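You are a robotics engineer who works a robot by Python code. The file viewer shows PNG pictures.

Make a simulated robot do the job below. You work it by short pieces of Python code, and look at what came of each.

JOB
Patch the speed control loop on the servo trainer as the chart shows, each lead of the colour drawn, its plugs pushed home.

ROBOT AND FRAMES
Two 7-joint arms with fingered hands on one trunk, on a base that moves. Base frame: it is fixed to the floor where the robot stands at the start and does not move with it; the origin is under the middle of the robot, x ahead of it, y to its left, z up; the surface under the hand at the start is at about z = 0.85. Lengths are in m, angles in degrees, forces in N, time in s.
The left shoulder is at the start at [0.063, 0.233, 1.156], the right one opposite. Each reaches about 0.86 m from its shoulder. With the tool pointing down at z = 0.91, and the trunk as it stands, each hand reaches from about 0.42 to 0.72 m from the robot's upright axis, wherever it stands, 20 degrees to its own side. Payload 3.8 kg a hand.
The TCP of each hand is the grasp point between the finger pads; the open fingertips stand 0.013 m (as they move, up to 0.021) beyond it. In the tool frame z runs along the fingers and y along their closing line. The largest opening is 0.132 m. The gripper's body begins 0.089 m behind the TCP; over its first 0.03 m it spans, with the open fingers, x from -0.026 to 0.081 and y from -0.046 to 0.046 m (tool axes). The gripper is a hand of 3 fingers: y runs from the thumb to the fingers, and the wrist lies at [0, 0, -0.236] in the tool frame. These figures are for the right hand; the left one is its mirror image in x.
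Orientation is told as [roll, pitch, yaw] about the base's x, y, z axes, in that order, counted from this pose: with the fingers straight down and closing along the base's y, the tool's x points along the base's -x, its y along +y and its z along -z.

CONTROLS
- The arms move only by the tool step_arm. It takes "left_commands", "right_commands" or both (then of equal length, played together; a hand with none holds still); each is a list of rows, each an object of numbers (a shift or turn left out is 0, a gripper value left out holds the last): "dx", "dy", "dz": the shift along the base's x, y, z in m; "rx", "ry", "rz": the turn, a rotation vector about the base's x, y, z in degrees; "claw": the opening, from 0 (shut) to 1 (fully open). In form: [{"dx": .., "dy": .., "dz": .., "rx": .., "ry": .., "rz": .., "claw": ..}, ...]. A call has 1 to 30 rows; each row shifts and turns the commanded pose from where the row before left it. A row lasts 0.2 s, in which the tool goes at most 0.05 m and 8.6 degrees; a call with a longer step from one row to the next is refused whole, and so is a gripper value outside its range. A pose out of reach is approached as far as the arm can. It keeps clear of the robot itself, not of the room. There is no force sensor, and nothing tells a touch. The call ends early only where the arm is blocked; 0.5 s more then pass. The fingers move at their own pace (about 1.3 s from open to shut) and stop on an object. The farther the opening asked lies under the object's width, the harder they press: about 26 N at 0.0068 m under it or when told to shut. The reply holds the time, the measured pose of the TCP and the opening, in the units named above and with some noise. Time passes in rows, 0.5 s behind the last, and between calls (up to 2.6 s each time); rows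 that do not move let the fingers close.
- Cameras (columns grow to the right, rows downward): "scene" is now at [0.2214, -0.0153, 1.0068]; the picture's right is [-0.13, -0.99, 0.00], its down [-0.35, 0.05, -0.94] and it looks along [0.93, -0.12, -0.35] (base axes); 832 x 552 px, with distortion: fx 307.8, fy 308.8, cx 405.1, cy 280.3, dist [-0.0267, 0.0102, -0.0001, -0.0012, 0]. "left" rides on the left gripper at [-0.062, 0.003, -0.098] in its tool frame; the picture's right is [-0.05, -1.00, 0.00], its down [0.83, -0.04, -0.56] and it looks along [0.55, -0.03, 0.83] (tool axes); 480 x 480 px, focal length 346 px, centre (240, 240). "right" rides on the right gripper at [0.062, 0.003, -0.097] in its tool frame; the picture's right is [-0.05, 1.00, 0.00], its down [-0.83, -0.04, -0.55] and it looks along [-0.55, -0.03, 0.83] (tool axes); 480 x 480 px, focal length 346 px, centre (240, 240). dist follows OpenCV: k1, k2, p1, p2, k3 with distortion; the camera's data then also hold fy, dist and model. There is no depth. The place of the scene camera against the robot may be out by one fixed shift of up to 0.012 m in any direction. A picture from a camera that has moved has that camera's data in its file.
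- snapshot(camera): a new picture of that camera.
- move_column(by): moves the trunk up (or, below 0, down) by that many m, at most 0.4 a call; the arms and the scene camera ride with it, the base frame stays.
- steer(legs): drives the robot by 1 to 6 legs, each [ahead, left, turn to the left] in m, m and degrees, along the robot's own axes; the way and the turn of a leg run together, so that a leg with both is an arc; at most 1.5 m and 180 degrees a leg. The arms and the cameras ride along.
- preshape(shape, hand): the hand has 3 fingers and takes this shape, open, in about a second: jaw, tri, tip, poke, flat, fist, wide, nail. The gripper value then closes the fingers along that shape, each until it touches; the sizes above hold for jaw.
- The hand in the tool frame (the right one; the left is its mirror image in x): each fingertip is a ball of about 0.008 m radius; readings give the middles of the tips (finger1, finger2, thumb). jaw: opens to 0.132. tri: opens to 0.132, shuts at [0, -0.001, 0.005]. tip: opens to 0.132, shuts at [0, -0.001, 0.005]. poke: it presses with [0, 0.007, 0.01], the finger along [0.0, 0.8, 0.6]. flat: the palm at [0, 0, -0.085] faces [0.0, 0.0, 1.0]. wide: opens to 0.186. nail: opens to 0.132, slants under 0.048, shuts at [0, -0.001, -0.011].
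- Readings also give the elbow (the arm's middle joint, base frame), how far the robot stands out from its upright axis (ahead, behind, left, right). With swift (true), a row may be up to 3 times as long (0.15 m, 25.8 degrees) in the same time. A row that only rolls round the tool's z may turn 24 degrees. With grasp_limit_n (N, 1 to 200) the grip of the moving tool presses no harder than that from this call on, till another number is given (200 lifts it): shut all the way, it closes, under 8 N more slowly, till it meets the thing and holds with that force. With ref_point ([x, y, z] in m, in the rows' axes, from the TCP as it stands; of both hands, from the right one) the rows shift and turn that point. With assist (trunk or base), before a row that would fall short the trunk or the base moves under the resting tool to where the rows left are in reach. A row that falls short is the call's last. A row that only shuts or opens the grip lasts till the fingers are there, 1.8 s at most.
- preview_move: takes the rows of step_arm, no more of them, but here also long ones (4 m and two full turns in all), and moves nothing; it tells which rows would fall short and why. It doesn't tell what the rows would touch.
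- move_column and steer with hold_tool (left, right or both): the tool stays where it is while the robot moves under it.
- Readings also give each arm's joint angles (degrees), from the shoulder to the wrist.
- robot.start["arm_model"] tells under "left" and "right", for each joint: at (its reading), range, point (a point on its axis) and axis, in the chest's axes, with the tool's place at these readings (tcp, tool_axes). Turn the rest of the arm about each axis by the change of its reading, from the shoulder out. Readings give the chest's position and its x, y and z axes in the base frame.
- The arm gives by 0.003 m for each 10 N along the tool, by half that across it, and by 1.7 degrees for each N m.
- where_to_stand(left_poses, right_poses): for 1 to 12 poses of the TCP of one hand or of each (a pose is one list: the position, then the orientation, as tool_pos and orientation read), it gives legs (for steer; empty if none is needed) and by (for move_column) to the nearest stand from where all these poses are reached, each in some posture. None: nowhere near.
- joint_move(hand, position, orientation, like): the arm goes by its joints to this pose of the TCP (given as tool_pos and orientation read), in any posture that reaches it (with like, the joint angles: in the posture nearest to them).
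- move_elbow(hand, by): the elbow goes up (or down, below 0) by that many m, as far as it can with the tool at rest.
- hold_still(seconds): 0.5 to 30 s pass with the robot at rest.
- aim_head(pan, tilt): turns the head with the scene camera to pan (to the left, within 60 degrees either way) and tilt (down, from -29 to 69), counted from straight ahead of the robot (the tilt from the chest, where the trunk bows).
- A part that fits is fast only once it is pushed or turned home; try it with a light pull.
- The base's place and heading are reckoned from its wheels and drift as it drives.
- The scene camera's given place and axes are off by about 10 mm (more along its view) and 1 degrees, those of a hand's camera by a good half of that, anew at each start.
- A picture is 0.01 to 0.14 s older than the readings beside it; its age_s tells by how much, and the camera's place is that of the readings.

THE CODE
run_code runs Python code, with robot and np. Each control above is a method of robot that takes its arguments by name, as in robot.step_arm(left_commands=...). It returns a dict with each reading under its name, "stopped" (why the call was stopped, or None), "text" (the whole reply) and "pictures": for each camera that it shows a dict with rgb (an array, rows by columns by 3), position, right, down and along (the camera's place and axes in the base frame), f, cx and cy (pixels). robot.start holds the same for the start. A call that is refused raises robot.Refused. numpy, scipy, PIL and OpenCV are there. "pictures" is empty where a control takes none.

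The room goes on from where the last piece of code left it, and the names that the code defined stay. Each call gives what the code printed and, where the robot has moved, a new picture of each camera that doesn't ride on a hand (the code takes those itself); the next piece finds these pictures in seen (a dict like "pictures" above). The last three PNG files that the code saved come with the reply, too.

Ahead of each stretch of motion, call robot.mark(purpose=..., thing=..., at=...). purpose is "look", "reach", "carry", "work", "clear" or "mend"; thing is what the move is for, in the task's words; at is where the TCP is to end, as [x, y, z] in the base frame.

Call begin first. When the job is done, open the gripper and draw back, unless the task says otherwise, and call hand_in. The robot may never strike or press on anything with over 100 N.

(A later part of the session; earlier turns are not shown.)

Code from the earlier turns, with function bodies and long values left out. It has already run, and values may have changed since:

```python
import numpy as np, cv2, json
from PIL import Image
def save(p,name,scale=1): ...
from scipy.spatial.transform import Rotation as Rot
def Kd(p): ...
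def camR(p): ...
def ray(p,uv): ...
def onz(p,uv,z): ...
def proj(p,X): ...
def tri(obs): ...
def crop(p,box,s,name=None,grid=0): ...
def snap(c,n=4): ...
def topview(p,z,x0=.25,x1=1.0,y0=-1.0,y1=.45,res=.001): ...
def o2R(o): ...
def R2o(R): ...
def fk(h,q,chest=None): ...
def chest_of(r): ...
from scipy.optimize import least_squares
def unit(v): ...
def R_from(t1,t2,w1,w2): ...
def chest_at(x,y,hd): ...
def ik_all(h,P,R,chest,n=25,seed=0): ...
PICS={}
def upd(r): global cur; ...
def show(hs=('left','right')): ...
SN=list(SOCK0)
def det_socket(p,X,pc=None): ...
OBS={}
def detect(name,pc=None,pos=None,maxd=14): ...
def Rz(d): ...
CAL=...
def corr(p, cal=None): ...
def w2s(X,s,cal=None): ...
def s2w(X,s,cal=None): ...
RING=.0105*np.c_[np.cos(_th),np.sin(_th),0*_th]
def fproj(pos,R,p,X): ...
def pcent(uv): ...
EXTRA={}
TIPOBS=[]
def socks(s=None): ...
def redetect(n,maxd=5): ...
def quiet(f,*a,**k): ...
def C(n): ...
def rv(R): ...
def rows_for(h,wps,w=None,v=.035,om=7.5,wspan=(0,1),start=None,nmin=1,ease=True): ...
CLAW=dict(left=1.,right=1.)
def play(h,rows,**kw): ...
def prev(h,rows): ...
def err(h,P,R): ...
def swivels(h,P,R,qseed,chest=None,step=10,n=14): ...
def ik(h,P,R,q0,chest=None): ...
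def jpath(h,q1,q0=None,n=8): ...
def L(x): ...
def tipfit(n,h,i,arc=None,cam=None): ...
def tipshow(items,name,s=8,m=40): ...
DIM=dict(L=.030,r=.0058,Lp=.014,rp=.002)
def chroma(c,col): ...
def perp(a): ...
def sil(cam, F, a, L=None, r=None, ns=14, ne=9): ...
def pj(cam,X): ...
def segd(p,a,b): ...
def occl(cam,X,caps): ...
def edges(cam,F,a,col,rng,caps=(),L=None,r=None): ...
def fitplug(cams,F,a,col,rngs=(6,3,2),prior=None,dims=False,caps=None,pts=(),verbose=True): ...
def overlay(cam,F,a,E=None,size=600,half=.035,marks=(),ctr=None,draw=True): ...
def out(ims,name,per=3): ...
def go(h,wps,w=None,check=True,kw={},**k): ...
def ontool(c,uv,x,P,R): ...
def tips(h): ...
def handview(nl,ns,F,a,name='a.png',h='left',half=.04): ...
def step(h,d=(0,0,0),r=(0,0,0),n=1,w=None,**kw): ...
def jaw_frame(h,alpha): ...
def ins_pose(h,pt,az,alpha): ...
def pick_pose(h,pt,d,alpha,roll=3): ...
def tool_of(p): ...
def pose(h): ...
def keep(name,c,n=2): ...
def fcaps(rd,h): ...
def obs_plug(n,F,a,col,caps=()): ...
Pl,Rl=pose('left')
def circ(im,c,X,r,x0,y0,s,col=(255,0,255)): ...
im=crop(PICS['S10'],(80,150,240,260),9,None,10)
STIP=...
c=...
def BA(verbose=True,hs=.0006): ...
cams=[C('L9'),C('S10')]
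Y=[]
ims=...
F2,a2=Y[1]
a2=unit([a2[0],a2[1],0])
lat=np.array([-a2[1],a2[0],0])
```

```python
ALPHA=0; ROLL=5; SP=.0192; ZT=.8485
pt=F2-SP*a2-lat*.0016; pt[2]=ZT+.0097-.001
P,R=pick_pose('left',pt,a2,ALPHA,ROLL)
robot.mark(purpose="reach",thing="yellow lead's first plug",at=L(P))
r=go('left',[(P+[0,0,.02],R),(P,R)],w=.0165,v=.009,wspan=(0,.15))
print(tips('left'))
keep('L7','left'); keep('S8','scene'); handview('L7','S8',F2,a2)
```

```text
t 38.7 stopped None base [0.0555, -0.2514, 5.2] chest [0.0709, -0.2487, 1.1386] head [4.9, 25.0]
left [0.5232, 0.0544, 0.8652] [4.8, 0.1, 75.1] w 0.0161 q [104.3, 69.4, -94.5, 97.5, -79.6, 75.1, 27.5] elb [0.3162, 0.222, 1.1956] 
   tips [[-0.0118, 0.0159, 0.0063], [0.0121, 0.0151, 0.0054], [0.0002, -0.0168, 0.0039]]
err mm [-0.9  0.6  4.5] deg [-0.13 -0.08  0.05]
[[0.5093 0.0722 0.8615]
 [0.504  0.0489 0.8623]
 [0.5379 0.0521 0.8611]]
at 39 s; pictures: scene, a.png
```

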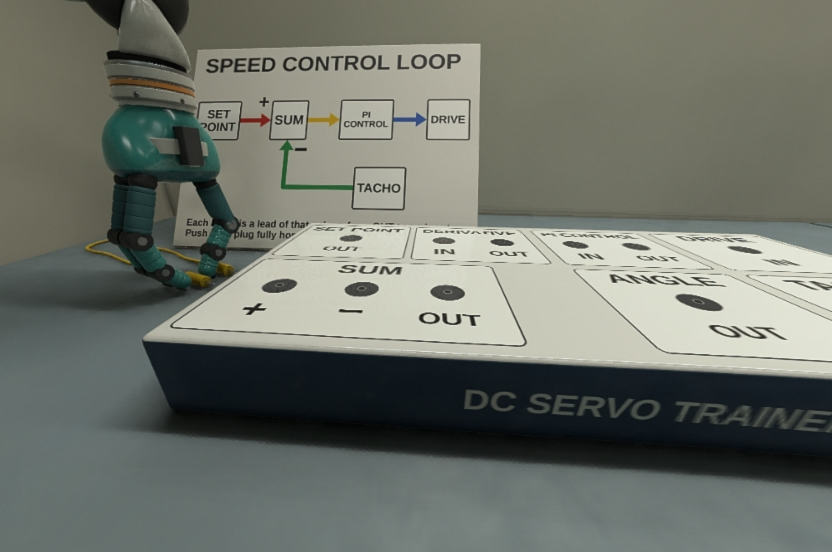

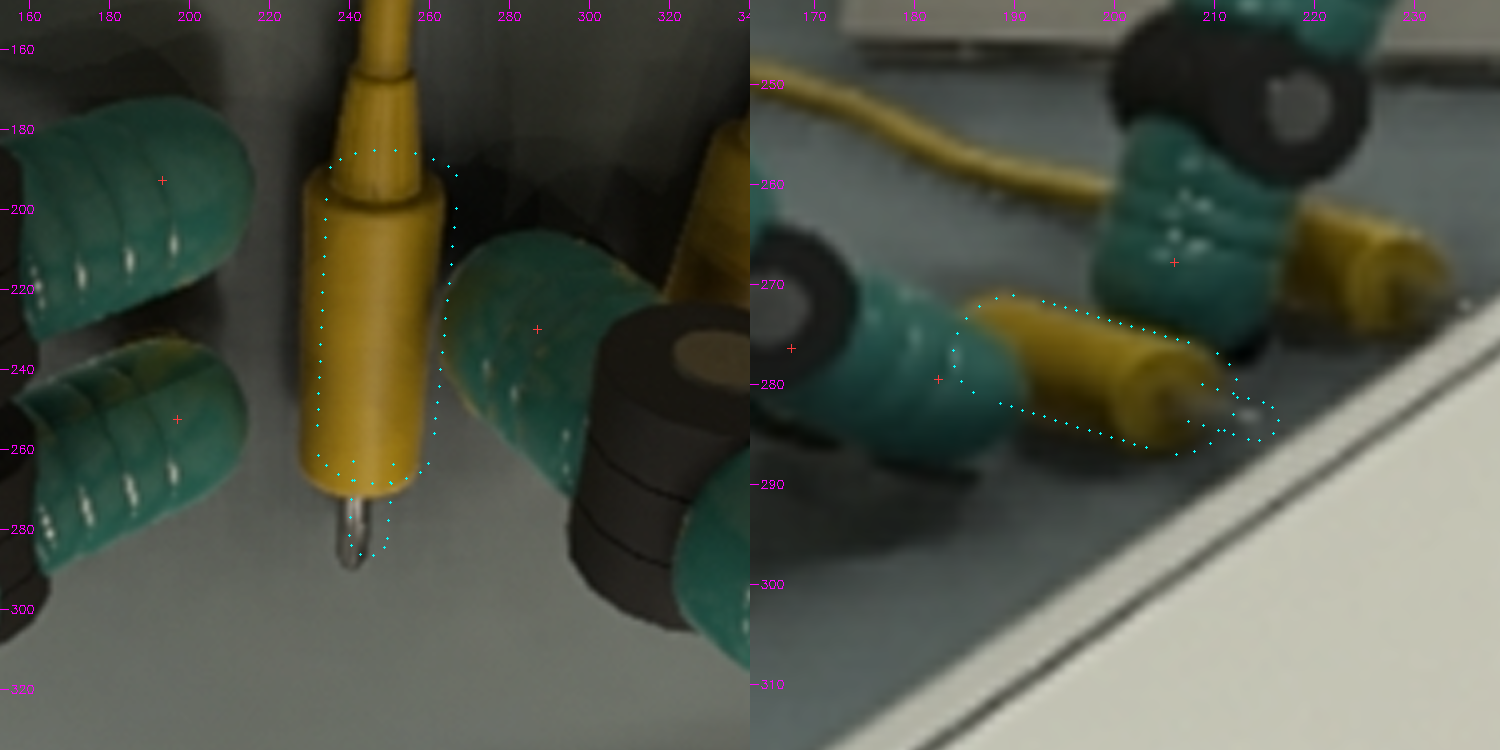

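```python
def shift(a,b,box):
    x0,y0,x1,y1=[int(v) for v in box]; g=lambda p:cv2.GaussianBlur(cv2.cvtColor(p['rgb'],cv2.COLOR_RGB2GRAY).astype(np.float32),(0,0),.8)
    A,B=g(a),g(b); W=np.array([[1,0,x0],[0,1,y0]],np.float32)
    cc,W=cv2.findTransformECC(A[y0:y1,x0:x1].copy(),B,W,cv2.MOTION_TRANSLATION,(3,100,1e-6),None,1); return np.array([W[0,2]-x0,W[1,2]-y0]).round(2),round(cc,3)
c=C('S8'); v=ray(c,(185.5,290)); t=(np.hypot(.505-c['position'][0],.0485-c['position'][1]))/np.hypot(v[0],v[1]); print('nail',c['position']+v*t)
A=PICS['S8']; AL=PICS['L7']
r=step('left',(0,0,-.002))
keep('L7','left'); keep('S8','scene'); print('hand',shift(A,PICS['S8'],(125,120,210,170)),'panel',shift(A,PICS['S8'],(260,260,470,330)),'plug in hand cam',shift(AL,PICS['L7'],(228,160,262,295)))
handview('L7','S8',F2,a2)
```

```text
nail [0.5041 0.0493 0.8506]
t 39.4 stopped None base [0.0555, -0.2514, 5.2] chest [0.0708, -0.2488, 1.1386] head [4.9, 25.0]
left [0.5223, 0.0533, 0.8653] [4.6, 0.0, 75.0] w 0.017 q [104.2, 69.5, -94.4, 97.5, -79.8, 74.8, 27.6] elb [0.3162, 0.222, 1.1956] 
   tips [[-0.0118, 0.0159, 0.0063], [0.0121, 0.0151, 0.0054], [-0.0005, -0.0164, 0.0032]]
moved [ 1.6 -0.7 -3.1] [ 0.01 -0.14  0.05]
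hand (array([0.69, 0.81], dtype=float32), 0.993) panel (array([-0.05, -0.03], dtype=float32), 0.999) plug in hand cam (array([-2.29,  0.87], dtype=float32), 0.989)
at 39 s; pictures: scene, a.png
```

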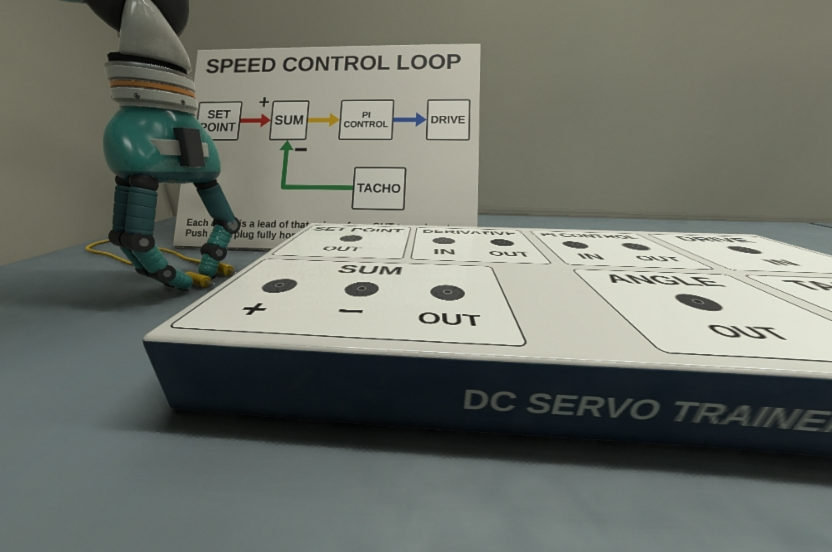

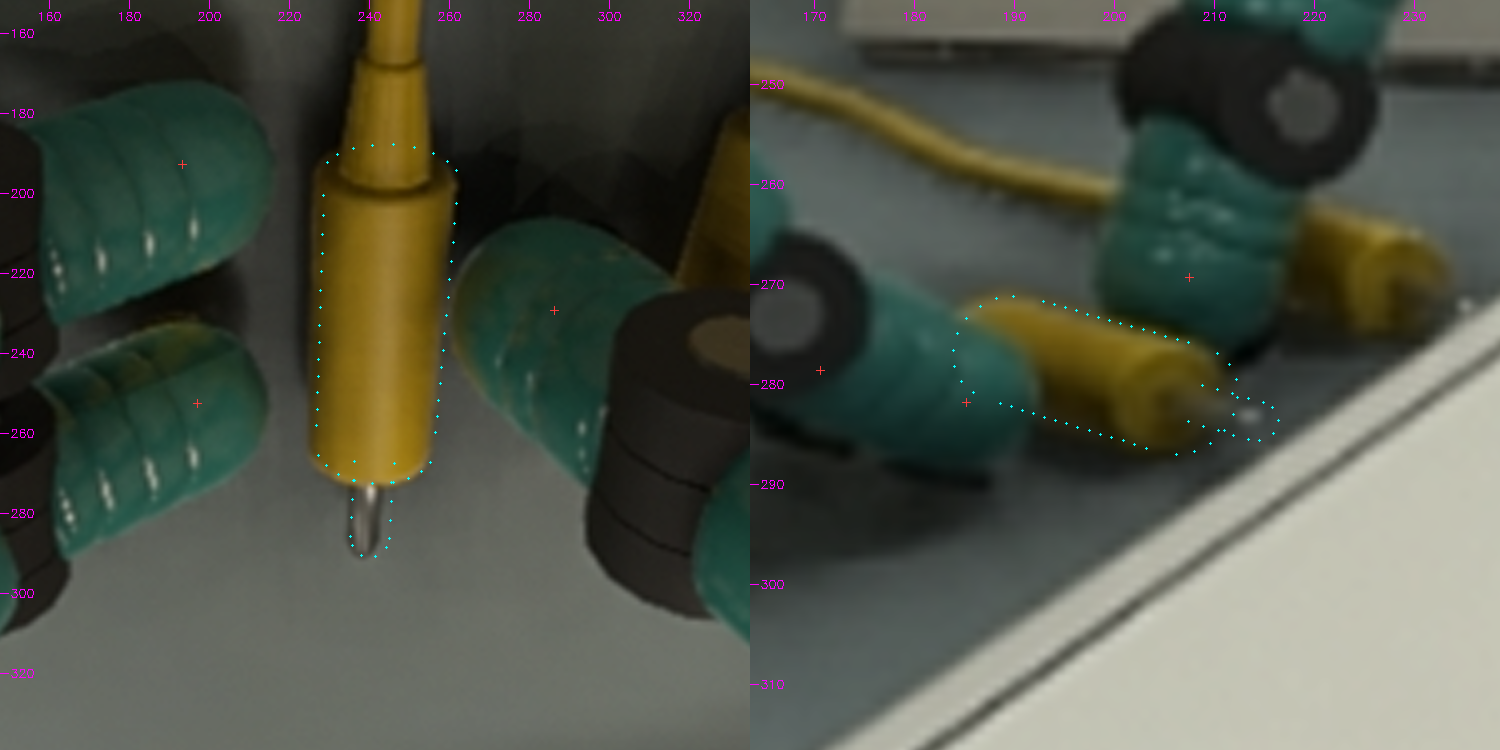

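```python
r=upd(robot.step_arm(left_commands=[dict(claw=0.)],grasp_limit_n=6)); CLAW['left']=0; show(['left']); print(tips('left'))
keep('L7','left'); keep('S8','scene'); handview('L7','S8',F2,a2)
```

```text
t 40.5 stopped None base [0.0555, -0.2514, 5.2] chest [0.071, -0.2488, 1.1385] head [4.9, 25.0]
left [0.5223, 0.0534, 0.865] [4.7, 0.2, 75.0] w 0.009 q [104.2, 69.5, -94.4, 97.5, -79.8, 74.8, 27.5] elb [0.3162, 0.222, 1.1956] 
   tips [[-0.0126, 0.0106, 0.005], [0.0126, 0.0111, 0.0053], [0.0001, -0.013, 0.0033]]
[[0.5164 0.0709 0.8591]
 [0.5094 0.0467 0.8588]
 [0.536  0.0525 0.8588]]
at 40 s; pictures: scene, a.png
```

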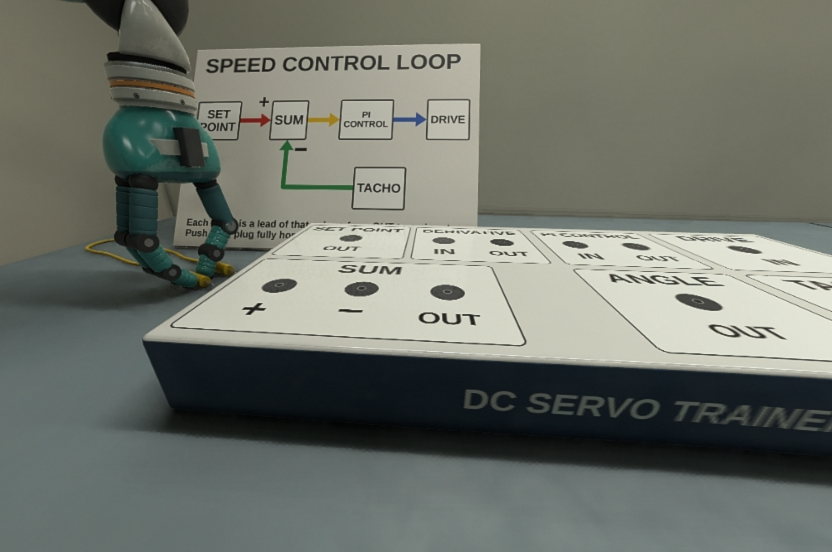

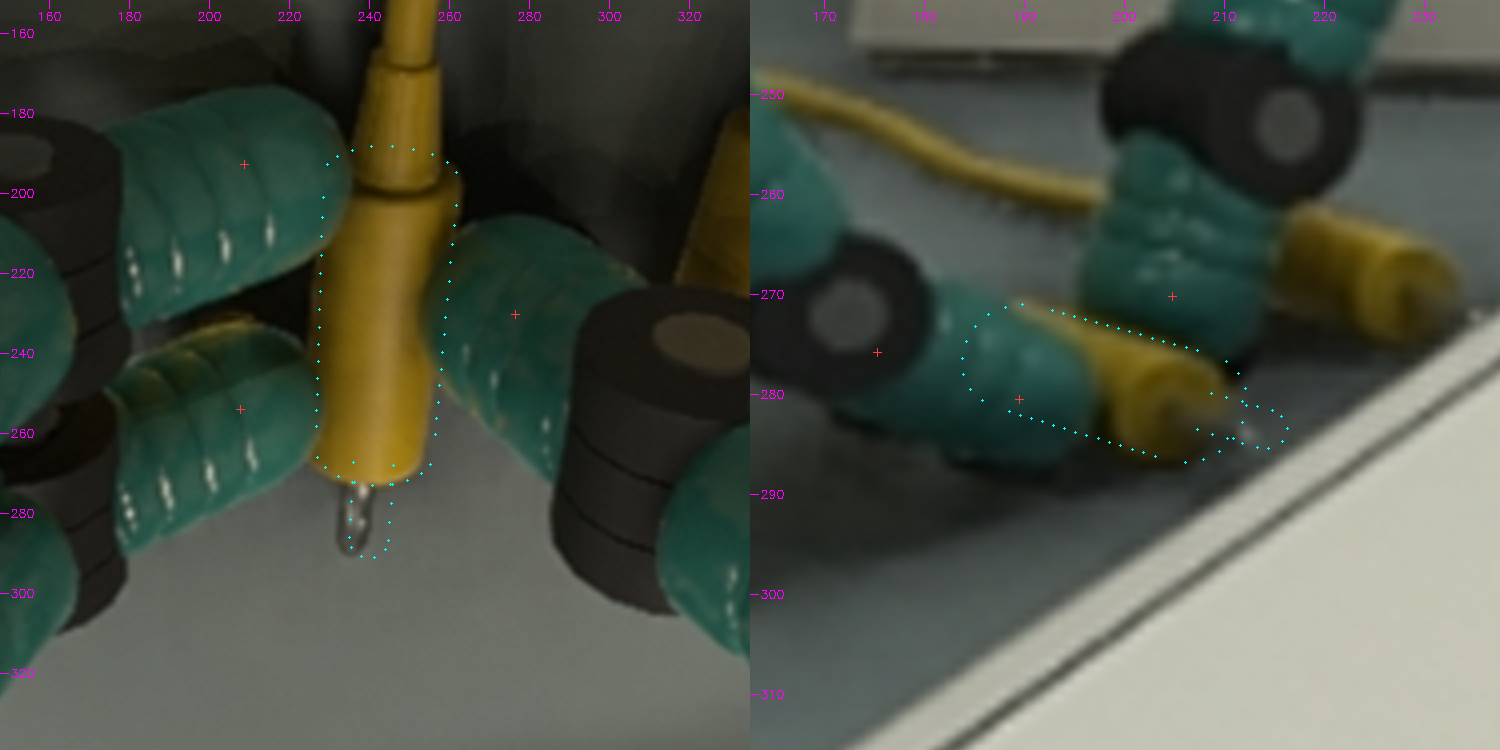

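```python
robot.mark(purpose="carry",thing="yellow lead's first plug",at=[0.523,0.054,0.885])
r=step('left',(0,0,.021),n=3); print(tips('left'))
keep('L8','left'); keep('S9','scene'); handview('L8','S9',F2+[0,0,.02],a2)
```

```text
t 41.6 stopped None base [0.0555, -0.2514, 5.2] chest [0.0712, -0.2485, 1.1385] head [4.9, 25.0]
left [0.5223, 0.0541, 0.8827] [5.0, 0.1, 75.0] w 0.0002 q [105.7, 70.3, -93.5, 98.0, -78.4, 77.1, 27.4] elb [0.3176, 0.2228, 1.2028] 
   tips [[-0.0124, 0.0056, 0.0052], [0.0119, 0.0078, 0.005], [-0.0004, -0.0095, 0.004]]
moved [-0.4  0.5 18.9] [-0.05  0.2  -0.05]
[[0.5207 0.07   0.8774]
 [0.5123 0.0471 0.8778]
 [0.5323 0.0544 0.8773]]
at 42 s; pictures: scene, a.png
```

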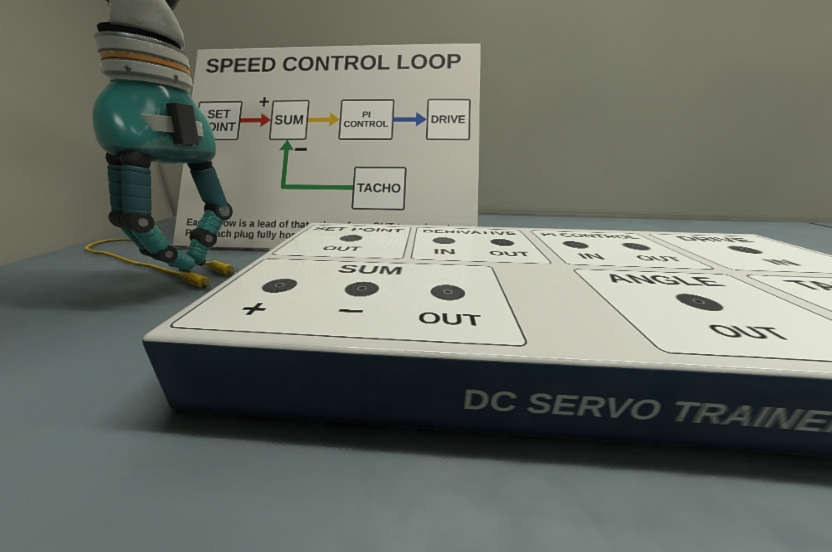

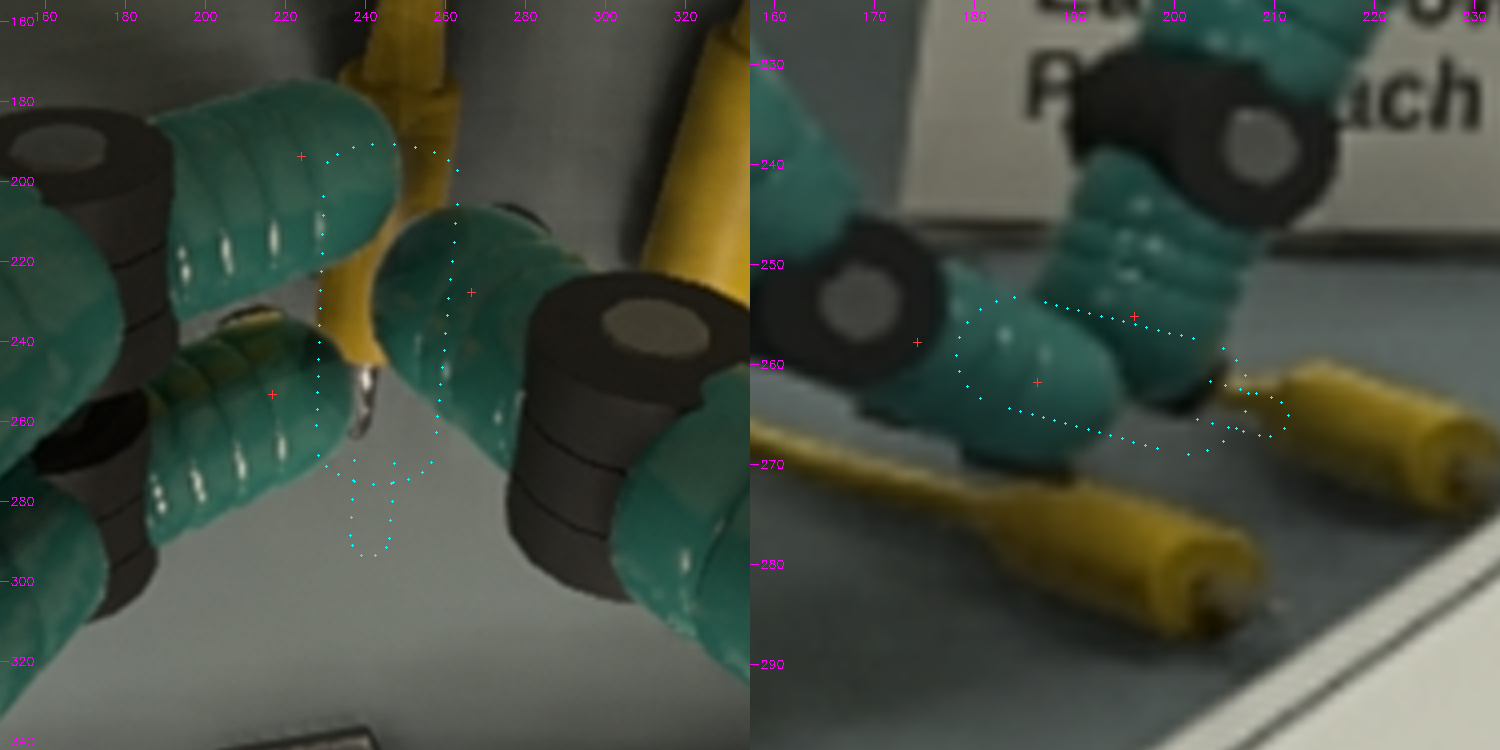

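```python
robot.mark(purpose="mend",thing="yellow lead's first plug",at=[0.523,0.05,0.865])
r=upd(robot.step_arm(left_commands=[dict(claw=.018/.132)],grasp_limit_n=200)); CLAW['left']=.018/.132; show(['left'])
keep('L8','left'); keep('S9','scene'); cp=fcaps(cur,'left')
cams=[C('L8'),C('S9')]
F=onz(cams[0],(241,240),.855); a=F-onz(cams[0],(248,175),.855)
F2,a2,E=fitplug(cams,F,a,'yellow',caps=[cp,cp],prior=lambda F,a:np.array([a[2]/.01]))
out([overlay(c,F2,a2,e,700) for c,e in zip(cams,E)],'a.png')
```

```text
t 42.3 stopped None base [0.0555, -0.2514, 5.2] chest [0.0711, -0.2485, 1.1385] head [4.9, 25.0]
left [0.5224, 0.0541, 0.8828] [5.0, 0.1, 75.0] w 0.018 q [105.7, 70.3, -93.5, 97.9, -78.4, 77.2, 27.4] elb [0.3176, 0.2228, 1.2028] 
   tips [[-0.0124, 0.0164, 0.0053], [0.0117, 0.017, 0.0054], [-0.0002, -0.0182, 0.0037]]
F [0.5176 0.0377 0.8542] a [-0.315  -0.9491  0.0049] dims [0.0296 0.0058] n [38, 37] rms 0.43 sd mm [0.1  0.16 0.18] deg [0.4 0.5]
at 42 s; pictures: scene, a.png
```

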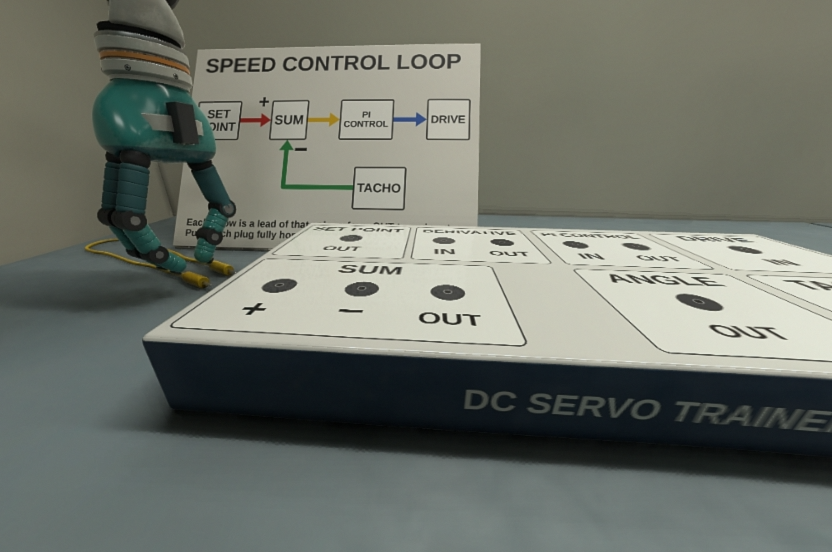

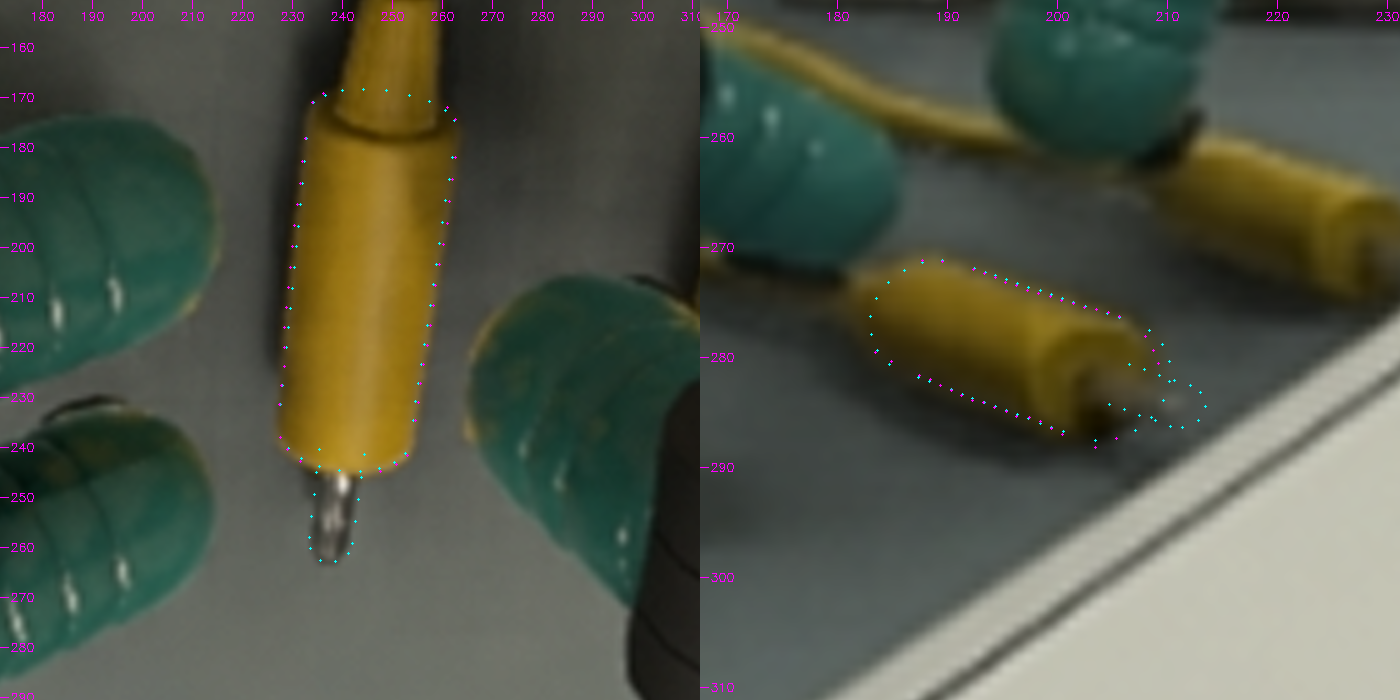

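```python
a2=unit([a2[0],a2[1],0]); lat=np.array([-a2[1],a2[0],0]); Pl,Rl=pose('left')
P,R=pick_pose('left',F2-.0148*a2-lat*.0005,a2,0,3.5); P[2]=Pl[2]-.0215; print(P-Pl)
r=go('left',[(P+[0,0,.012],R),(P,R)],v=.007)
keep('L7','left'); keep('S8','scene')
r=upd(robot.step_arm(left_commands=[dict(claw=0.),dict(),dict()],grasp_limit_n=12)); CLAW['left']=0; show(['left'])
keep('L10','left'); keep('S11','scene')
r=step('left',(0,0,.007),n=3)
keep('L11','left'); keep('S12','scene')
out([overlay(C(n),F2,a2,None,500,.03,draw=False) for n in ['L7','L10','L11','S8','S11','S12']],'a.png')
```

```text
[-0.0019 -0.0045 -0.0215]
t 43.7 stopped None base [0.0555, -0.2514, 5.2] chest [0.0709, -0.2486, 1.1387] head [4.9, 25.0]
left [0.5229, 0.0507, 0.8637] [3.2, -0.1, 71.9] w 0.0188 q [103.8, 70.1, -93.7, 99.8, -81.5, 73.8, 26.4] elb [0.3128, 0.2255, 1.194] 
   tips [[-0.0126, 0.0172, 0.005], [0.0117, 0.017, 0.0054], [-0.0006, -0.0175, 0.0032]]
err mm [ 0.7 -0.5  2.8] deg [-0.04 -0.26  0.1 ]
t 45.2 stopped None base [0.0555, -0.2514, 5.2] chest [0.0709, -0.2488, 1.1386] head [4.9, 25.0]
left [0.5217, 0.0493, 0.8645] [3.3, 0.0, 71.8] w 0.0091 q [103.7, 70.0, -93.7, 99.7, -81.4, 73.9, 26.4] elb [0.3128, 0.2245, 1.1976] 
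   tips [[-0.012, 0.0114, 0.0041], [0.0117, 0.0103, 0.0041], [0.0004, -0.012, 0.0032]]
t 46.1 stopped None base [0.0555, -0.2514, 5.2] chest [0.0711, -0.2485, 1.1385] head [4.9, 25.0]
left [0.5215, 0.0498, 0.868] [3.5, 0.1, 71.8] w 0.0083 q [104.1, 70.2, -93.5, 99.7, -81.0, 74.6, 26.2] elb [0.3152, 0.2254, 1.1987] 
   tips [[-0.012, 0.0114, 0.0041], [0.0117, 0.0103, 0.0041], [-0.0004, -0.0115, 0.0029]]
moved [-0.9  1.7  4.3] [0.11 0.33 0.06]
at 46 s; pictures: scene, a.png
```

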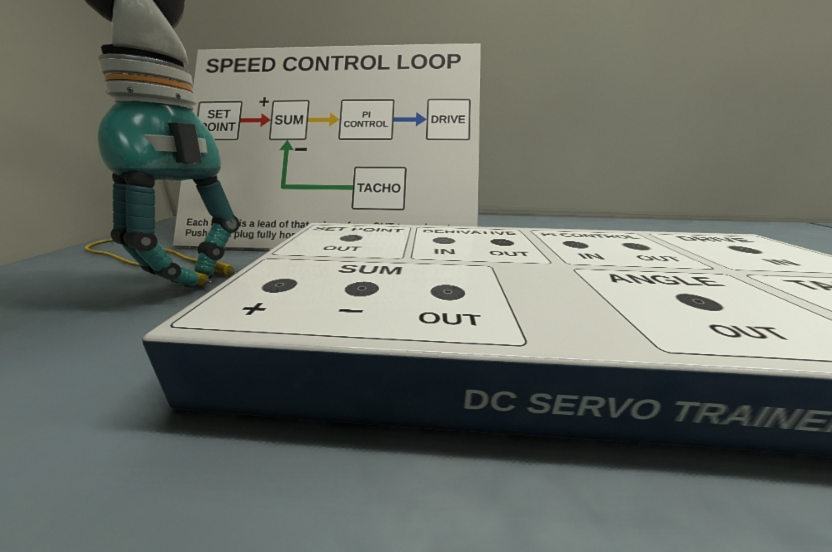

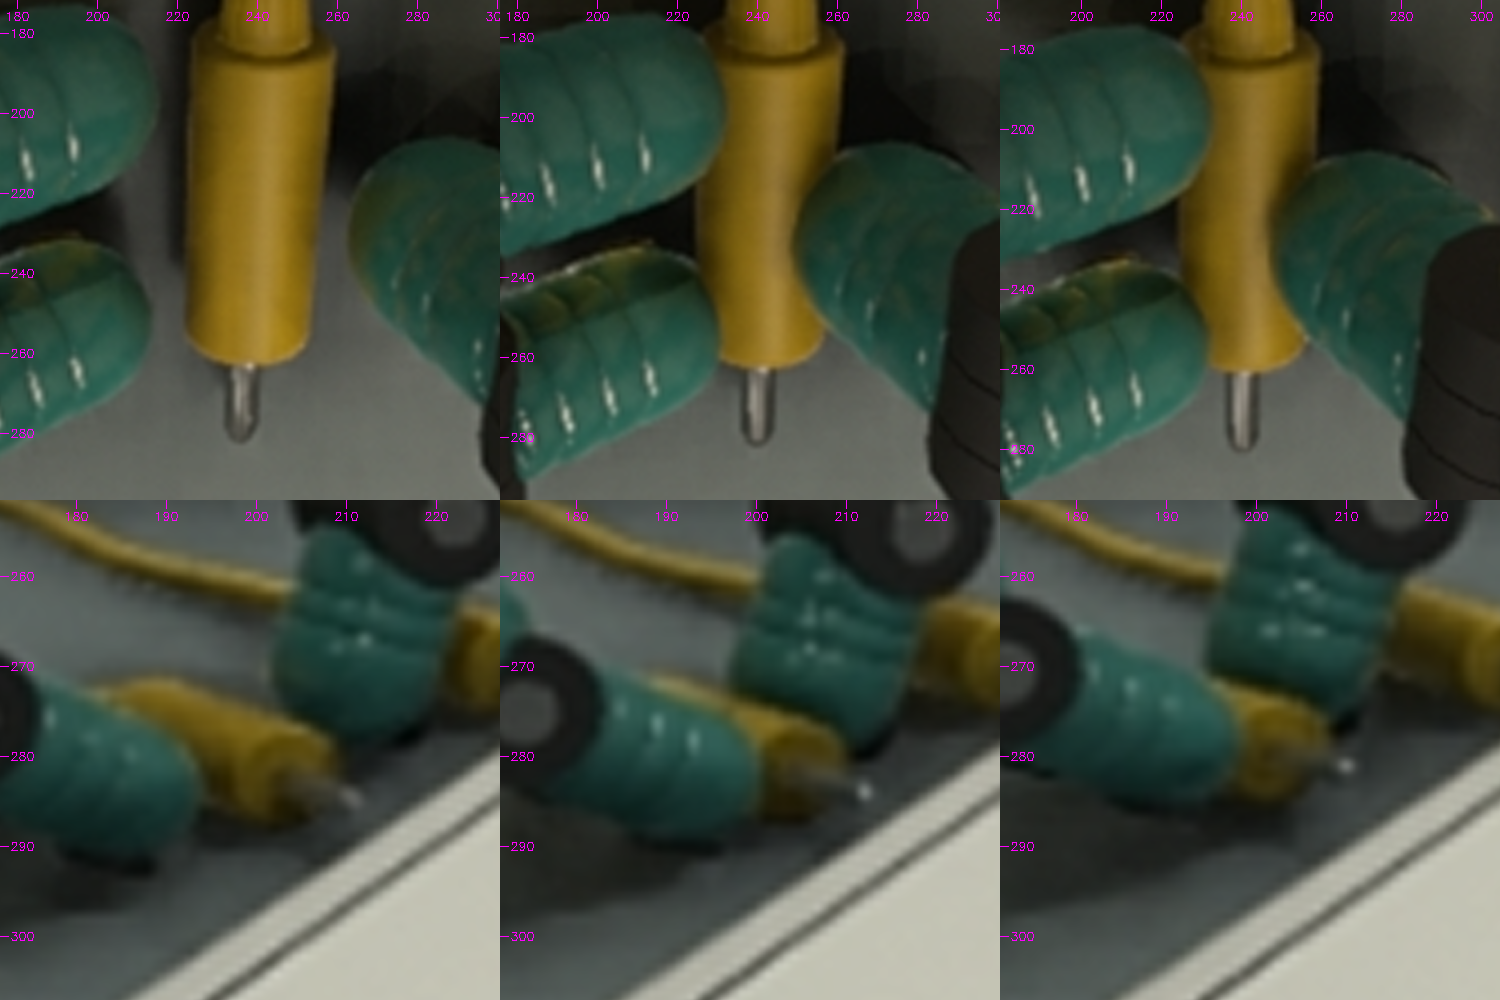

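```python
box=(228,165,256,290)
print('on lifting',shift(PICS['L10'],PICS['L11'],(230,245,250,290)),shift(PICS['L10'],PICS['L11'],(230,160,260,190)))
for i in range(2):
    r=upd(robot.hold_still(seconds=1)); keep('L12','left'); print(cur['time'],cur['left_width'],cur['left_fingertips'],shift(PICS['L11'],PICS['L12'],(230,245,250,290)),shift(PICS['L11'],PICS['L12'],(230,160,260,190)))
keep('S13','scene')
out([overlay(C(n),F2,a2,None,500,.03,draw=False) for n in ['L11','L12','S13']],'a.png')
```

```text
on lifting (array([ 0.19, -1.54], dtype=float32), 0.934) (array([-2.03, -1.96], dtype=float32), 0.988)
47.2 0.0068 [[-0.0128, 0.0096, 0.0041], [0.0117, 0.0087, 0.0047], [0.0006, -0.0101, 0.0031]] (array([ 1.3 , -4.23], dtype=float32), 0.718) (array([-1.03, -3.39], dtype=float32), 0.991)
48.3 0.0064 [[-0.012, 0.0095, 0.0035], [0.0126, 0.0082, 0.0041], [0.0006, -0.0101, 0.0031]] (array([ 1.04, -3.86], dtype=float32), 0.721) (array([-0.66, -3.32], dtype=float32), 0.986)
at 48 s; pictures: scene, a.png
```

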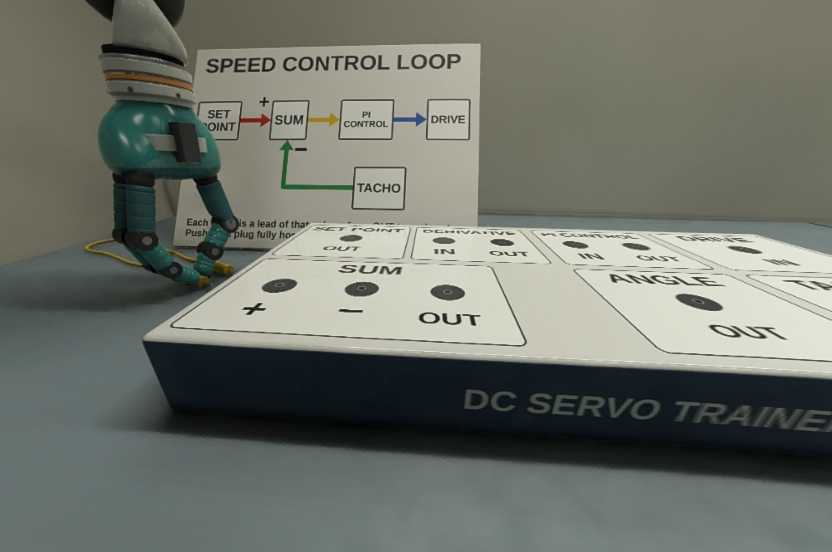

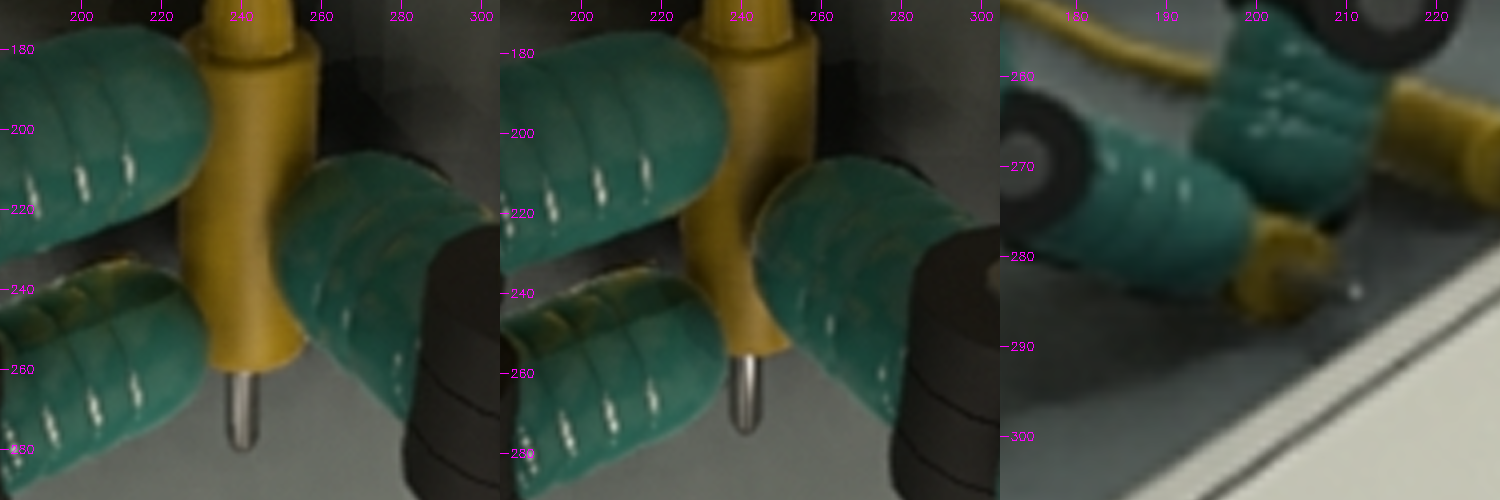

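```python
robot.mark(purpose="mend",thing="yellow lead's first plug",at=[0.492,0.06,0.9])
d=-lat*.031
rows=[dict(dx=d[0]*f,dy=d[1]*f,dz=z) for f,z in [(.15,-.0025),(.3,0),(.3,0),(.25,0)]]+[dict(claw=.02/.132)]
r=upd(robot.step_arm(left_commands=rows)); CLAW['left']=.02/.132
Pl,Rl=pose('left'); P,R=pick_pose('left',F2,a2,0,0)
r=go('left',[(Pl+[0,0,.03],R)],v=.015)
r=upd(robot.preshape(shape='nail',hand='left'))
r=upd(robot.step_arm(left_commands=[dict(claw=.022/.132)],grasp_limit_n=200)); CLAW['left']=.022/.132; show(['left'])
save(keep('L8','left',1),'b.png',2); keep('S9','scene',1)
```

```text
t 51.4 stopped None base [0.0555, -0.2514, 5.2] chest [0.0712, -0.2485, 1.1385] head [4.9, 25.0]
left [0.4908, 0.0602, 0.8962] [-0.4, 0.0, 71.6] w 0.0203 q [105.1, 79.0, -91.6, 110.8, -82.8, 73.4, 29.2] elb [0.2729, 0.2515, 1.2141] 
   tips [[-0.0124, 0.0172, 0.0054], [0.0108, 0.0176, 0.0051], [-0.0001, -0.019, 0.0042]]
err mm [-0.7  1.1  1.4] deg [-0.09 -0.26 -0.1 ]
t 55.1 stopped None base [0.0555, -0.2514, 5.2] chest [0.0711, -0.2485, 1.1385] head [4.9, 25.0]
left [0.4908, 0.0601, 0.8958] [-0.4, 0.0, 71.6] w 0.021 q [105.1, 79.0, -91.6, 110.8, -82.8, 73.4, 29.1] elb [0.2729, 0.2515, 1.2141] 
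   tips [[-0.012, 0.0168, -0.0111], [0.0122, 0.0171, -0.0106], [-0.0006, -0.0203, -0.0118]]
at 55 s; pictures: scene, b.png
```

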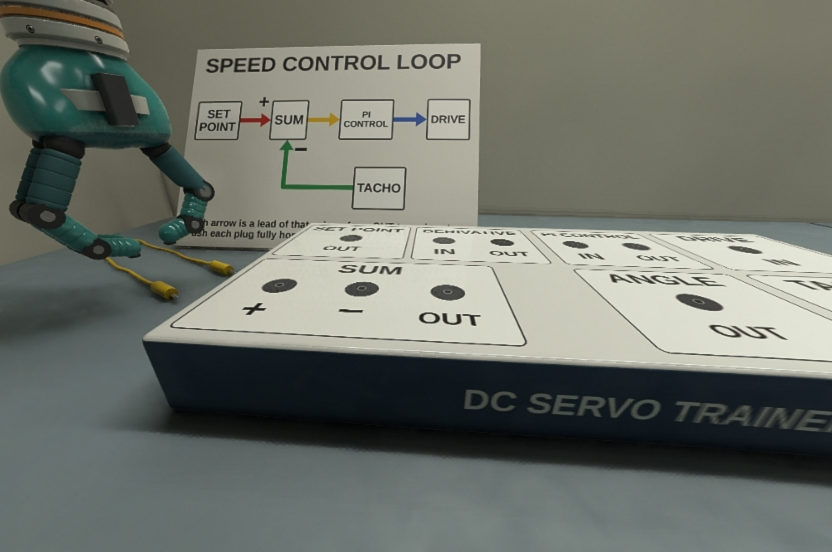

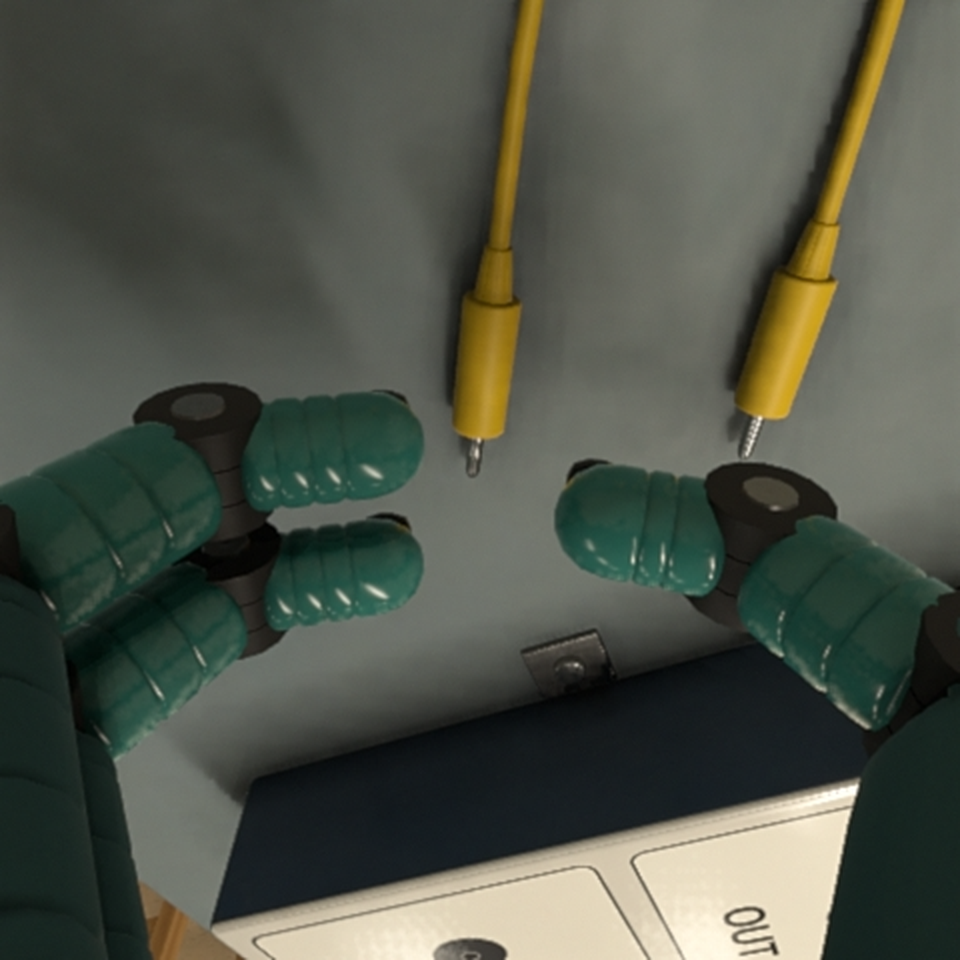

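```python
DIM.update(L=.03,r=.006,Lp=.014)
cams=[C('L8'),C('S9')]; cp=[]
F=onz(cams[0],(239.5,213),.8555); a=F-onz(cams[0],(245.5,149),.8555)
F2,a2,E=fitplug(cams,F,a,'yellow',prior=lambda F,a:np.array([a[2]/.01]))
a2=unit([a2[0],a2[1],0]); lat=np.array([-a2[1],a2[0],0]); Pl,Rl=pose('left')
P,R=pick_pose('left',F2-.015*a2,a2,0,0); P[2]=Pl[2]-.052; print(P-Pl)
robot.mark(purpose="reach",thing="yellow lead's first plug",at=L(P))
r=go('left',[(P+[0,0,.02],R),(P,R)],v=.009)
keep('L7','left',1); keep('S8','scene',1)
r=upd(robot.step_arm(left_commands=[dict(claw=0.)],grasp_limit_n=5)); CLAW['left']=0; show(['left'])
keep('L10','left',1); keep('S11','scene',1)
r=step('left',(0,0,.010),n=2)
keep('L11','left',1); keep('S12','scene',1)
out([overlay(C(n),F2,a2,None,500,.03,draw=False) for n in ['L7','L10','L11','S8','S11','S12']],'a.png')
```

```text
F [0.4872 0.0494 0.8553] a [-0.3693 -0.9291 -0.0201] dims [0.03  0.006] n [38, 38] rms 0.67 sd mm [0.11 0.17 0.37] deg [0.4 1.1]
[ 0.0016  0.0009 -0.052 ]
t 56.9 stopped None base [0.0555, -0.2514, 5.2] chest [0.0714, -0.248, 1.1387] head [4.9, 25.0]
left [0.4942, 0.0616, 0.8465] [0.2, -0.3, 68.4] w 0.0217 q [101.2, 75.7, -94.9, 108.6, -86.8, 68.3, 26.7] elb [0.2885, 0.246, 1.193] 
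   tips [[-0.0119, 0.0193, -0.0109], [0.0127, 0.0189, -0.0111], [-0.0006, -0.0203, -0.0118]]
err mm [ 0.1 -1.   3.4] deg [ 0.33  0.12 -0.04]
t 57.6 stopped None base [0.0555, -0.2514, 5.2] chest [0.0716, -0.248, 1.1385] head [4.9, 25.0]
left [0.4945, 0.0613, 0.8466] [0.2, -0.2, 68.4] w 0.0111 q [101.2, 75.7, -94.8, 108.6, -86.8, 68.3, 26.7] elb [0.2885, 0.246, 1.193] 
   tips [[-0.0114, 0.0122, -0.0113], [0.0121, 0.013, -0.0111], [-0.0002, -0.0132, -0.0125]]
t 58.5 stopped None base [0.0555, -0.2514, 5.2] chest [0.0715, -0.2486, 1.1375] head [4.9, 25.0]
left [0.4939, 0.0601, 0.8524] [0.4, -0.2, 68.3] w 0.0082 q [101.8, 76.1, -94.4, 108.9, -86.2, 69.2, 26.5] elb [0.2873, 0.2465, 1.1961] 
   tips [[-0.0122, 0.011, -0.0108], [0.0119, 0.0112, -0.0116], [-0.0001, -0.0143, -0.0133]]
moved [1.  0.  5.9] [0.03 0.14 0.11]
at 58 s; pictures: scene, a.png
```

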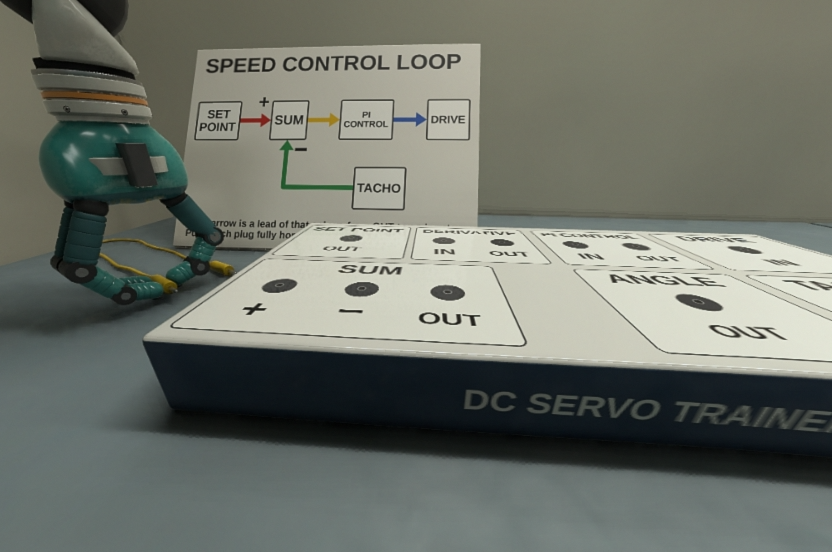

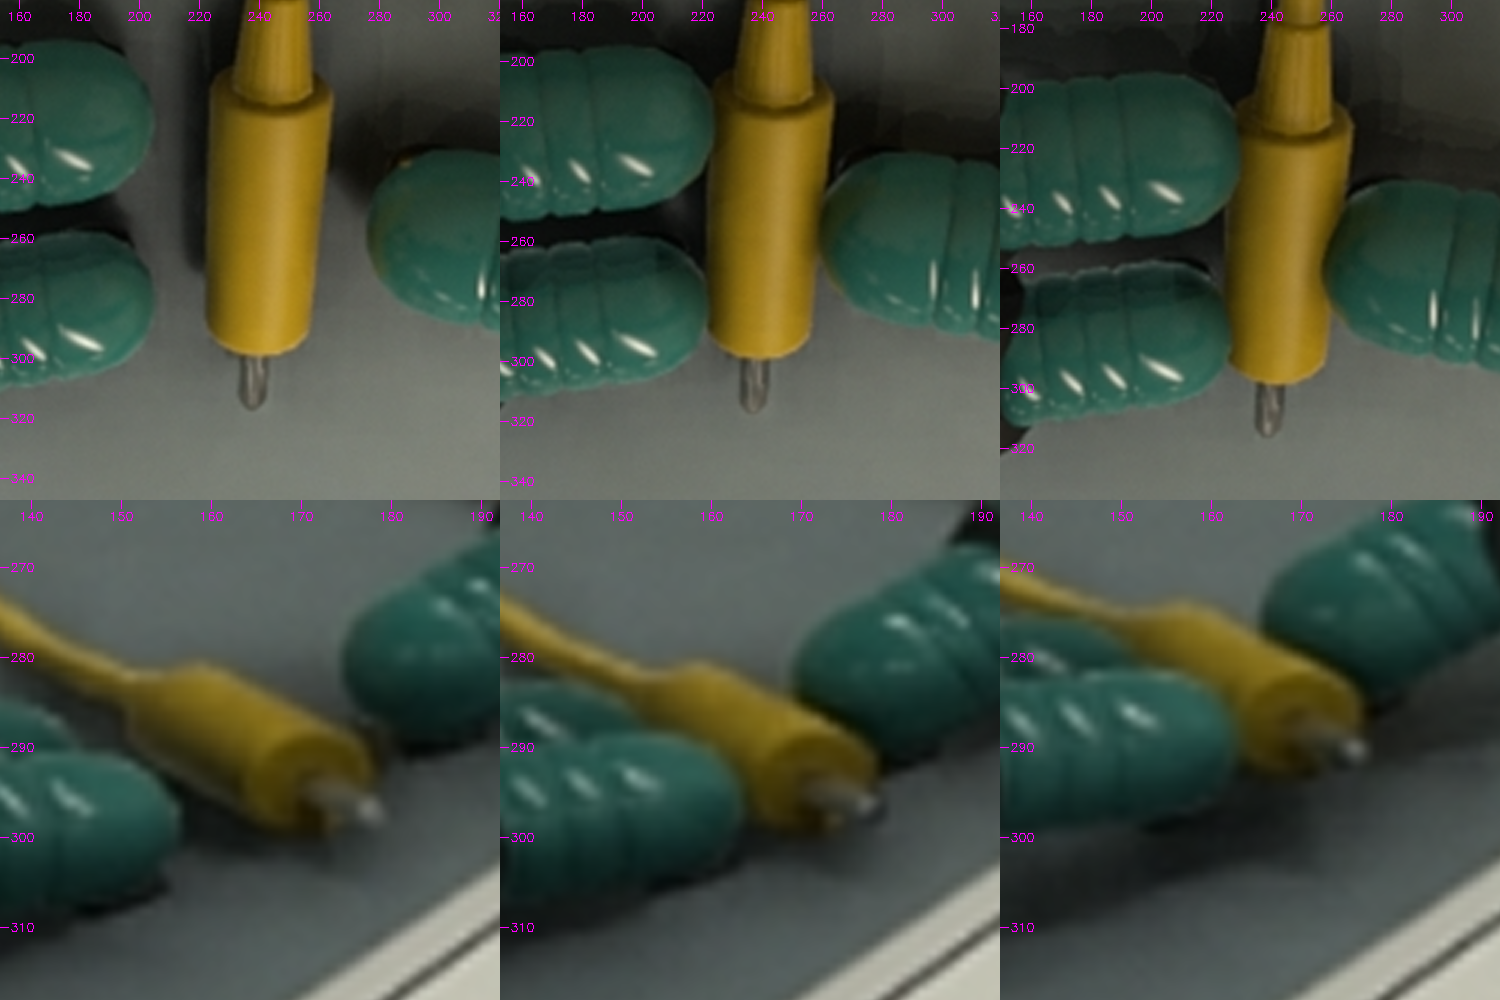

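```python
b1,b2=(232,285,252,320),(232,175,262,222)
print('on lifting',shift(PICS['L10'],PICS['L11'],b1),shift(PICS['L10'],PICS['L11'],b2))
keep('L12','left',1); print('now',shift(PICS['L11'],PICS['L12'],b1),shift(PICS['L11'],PICS['L12'],b2))
for i in range(4):
    r=upd(robot.hold_still(seconds=1)); keep('L12','left',1); print(cur['time'],cur['left_width'],cur['left_fingertips'],shift(PICS['L11'],PICS['L12'],b1),shift(PICS['L11'],PICS['L12'],b2))
keep('S13','scene')
out([overlay(C(n),F2,a2,None,500,.03,draw=False) for n in ['L11','L12','S13']],'a.png')
```

```text
on lifting (array([ 2.39, -0.67], dtype=float32), 0.98) (array([3.18, 0.08], dtype=float32), 0.962)
now (array([-0.,  0.], dtype=float32), 1.0) (array([0.01, 0.01], dtype=float32), 1.0)
59.5 0.0079 [[-0.0122, 0.011, -0.0108], [0.0119, 0.0112, -0.0116], [-0.0006, -0.0141, -0.0121]] (array([ 0.38, -0.04], dtype=float32), 0.966) (array([-0.4 , -0.53], dtype=float32), 0.998)
60.5 0.0079 [[-0.0122, 0.011, -0.0108], [0.0119, 0.0112, -0.0116], [-0.0006, -0.0141, -0.0121]] (array([ 0.34, -0.05], dtype=float32), 0.966) (array([-0.38, -0.52], dtype=float32), 0.997)
61.5 0.0079 [[-0.0122, 0.011, -0.0108], [0.0119, 0.0112, -0.0116], [-0.0006, -0.0141, -0.0121]] (array([ 0.34, -0.05], dtype=float32), 0.966) (array([-0.38, -0.51], dtype=float32), 0.997)
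62.5 0.0071 [[-0.0122, 0.011, -0.0108], [0.0119, 0.0112, -0.0116], [-0.0002, -0.0134, -0.0113]] (array([ 0.98, -0.4 ], dtype=float32), 0.962) (array([ 0.27, -2.47], dtype=float32), 0.993)
at 62 s; pictures: scene, a.png
```

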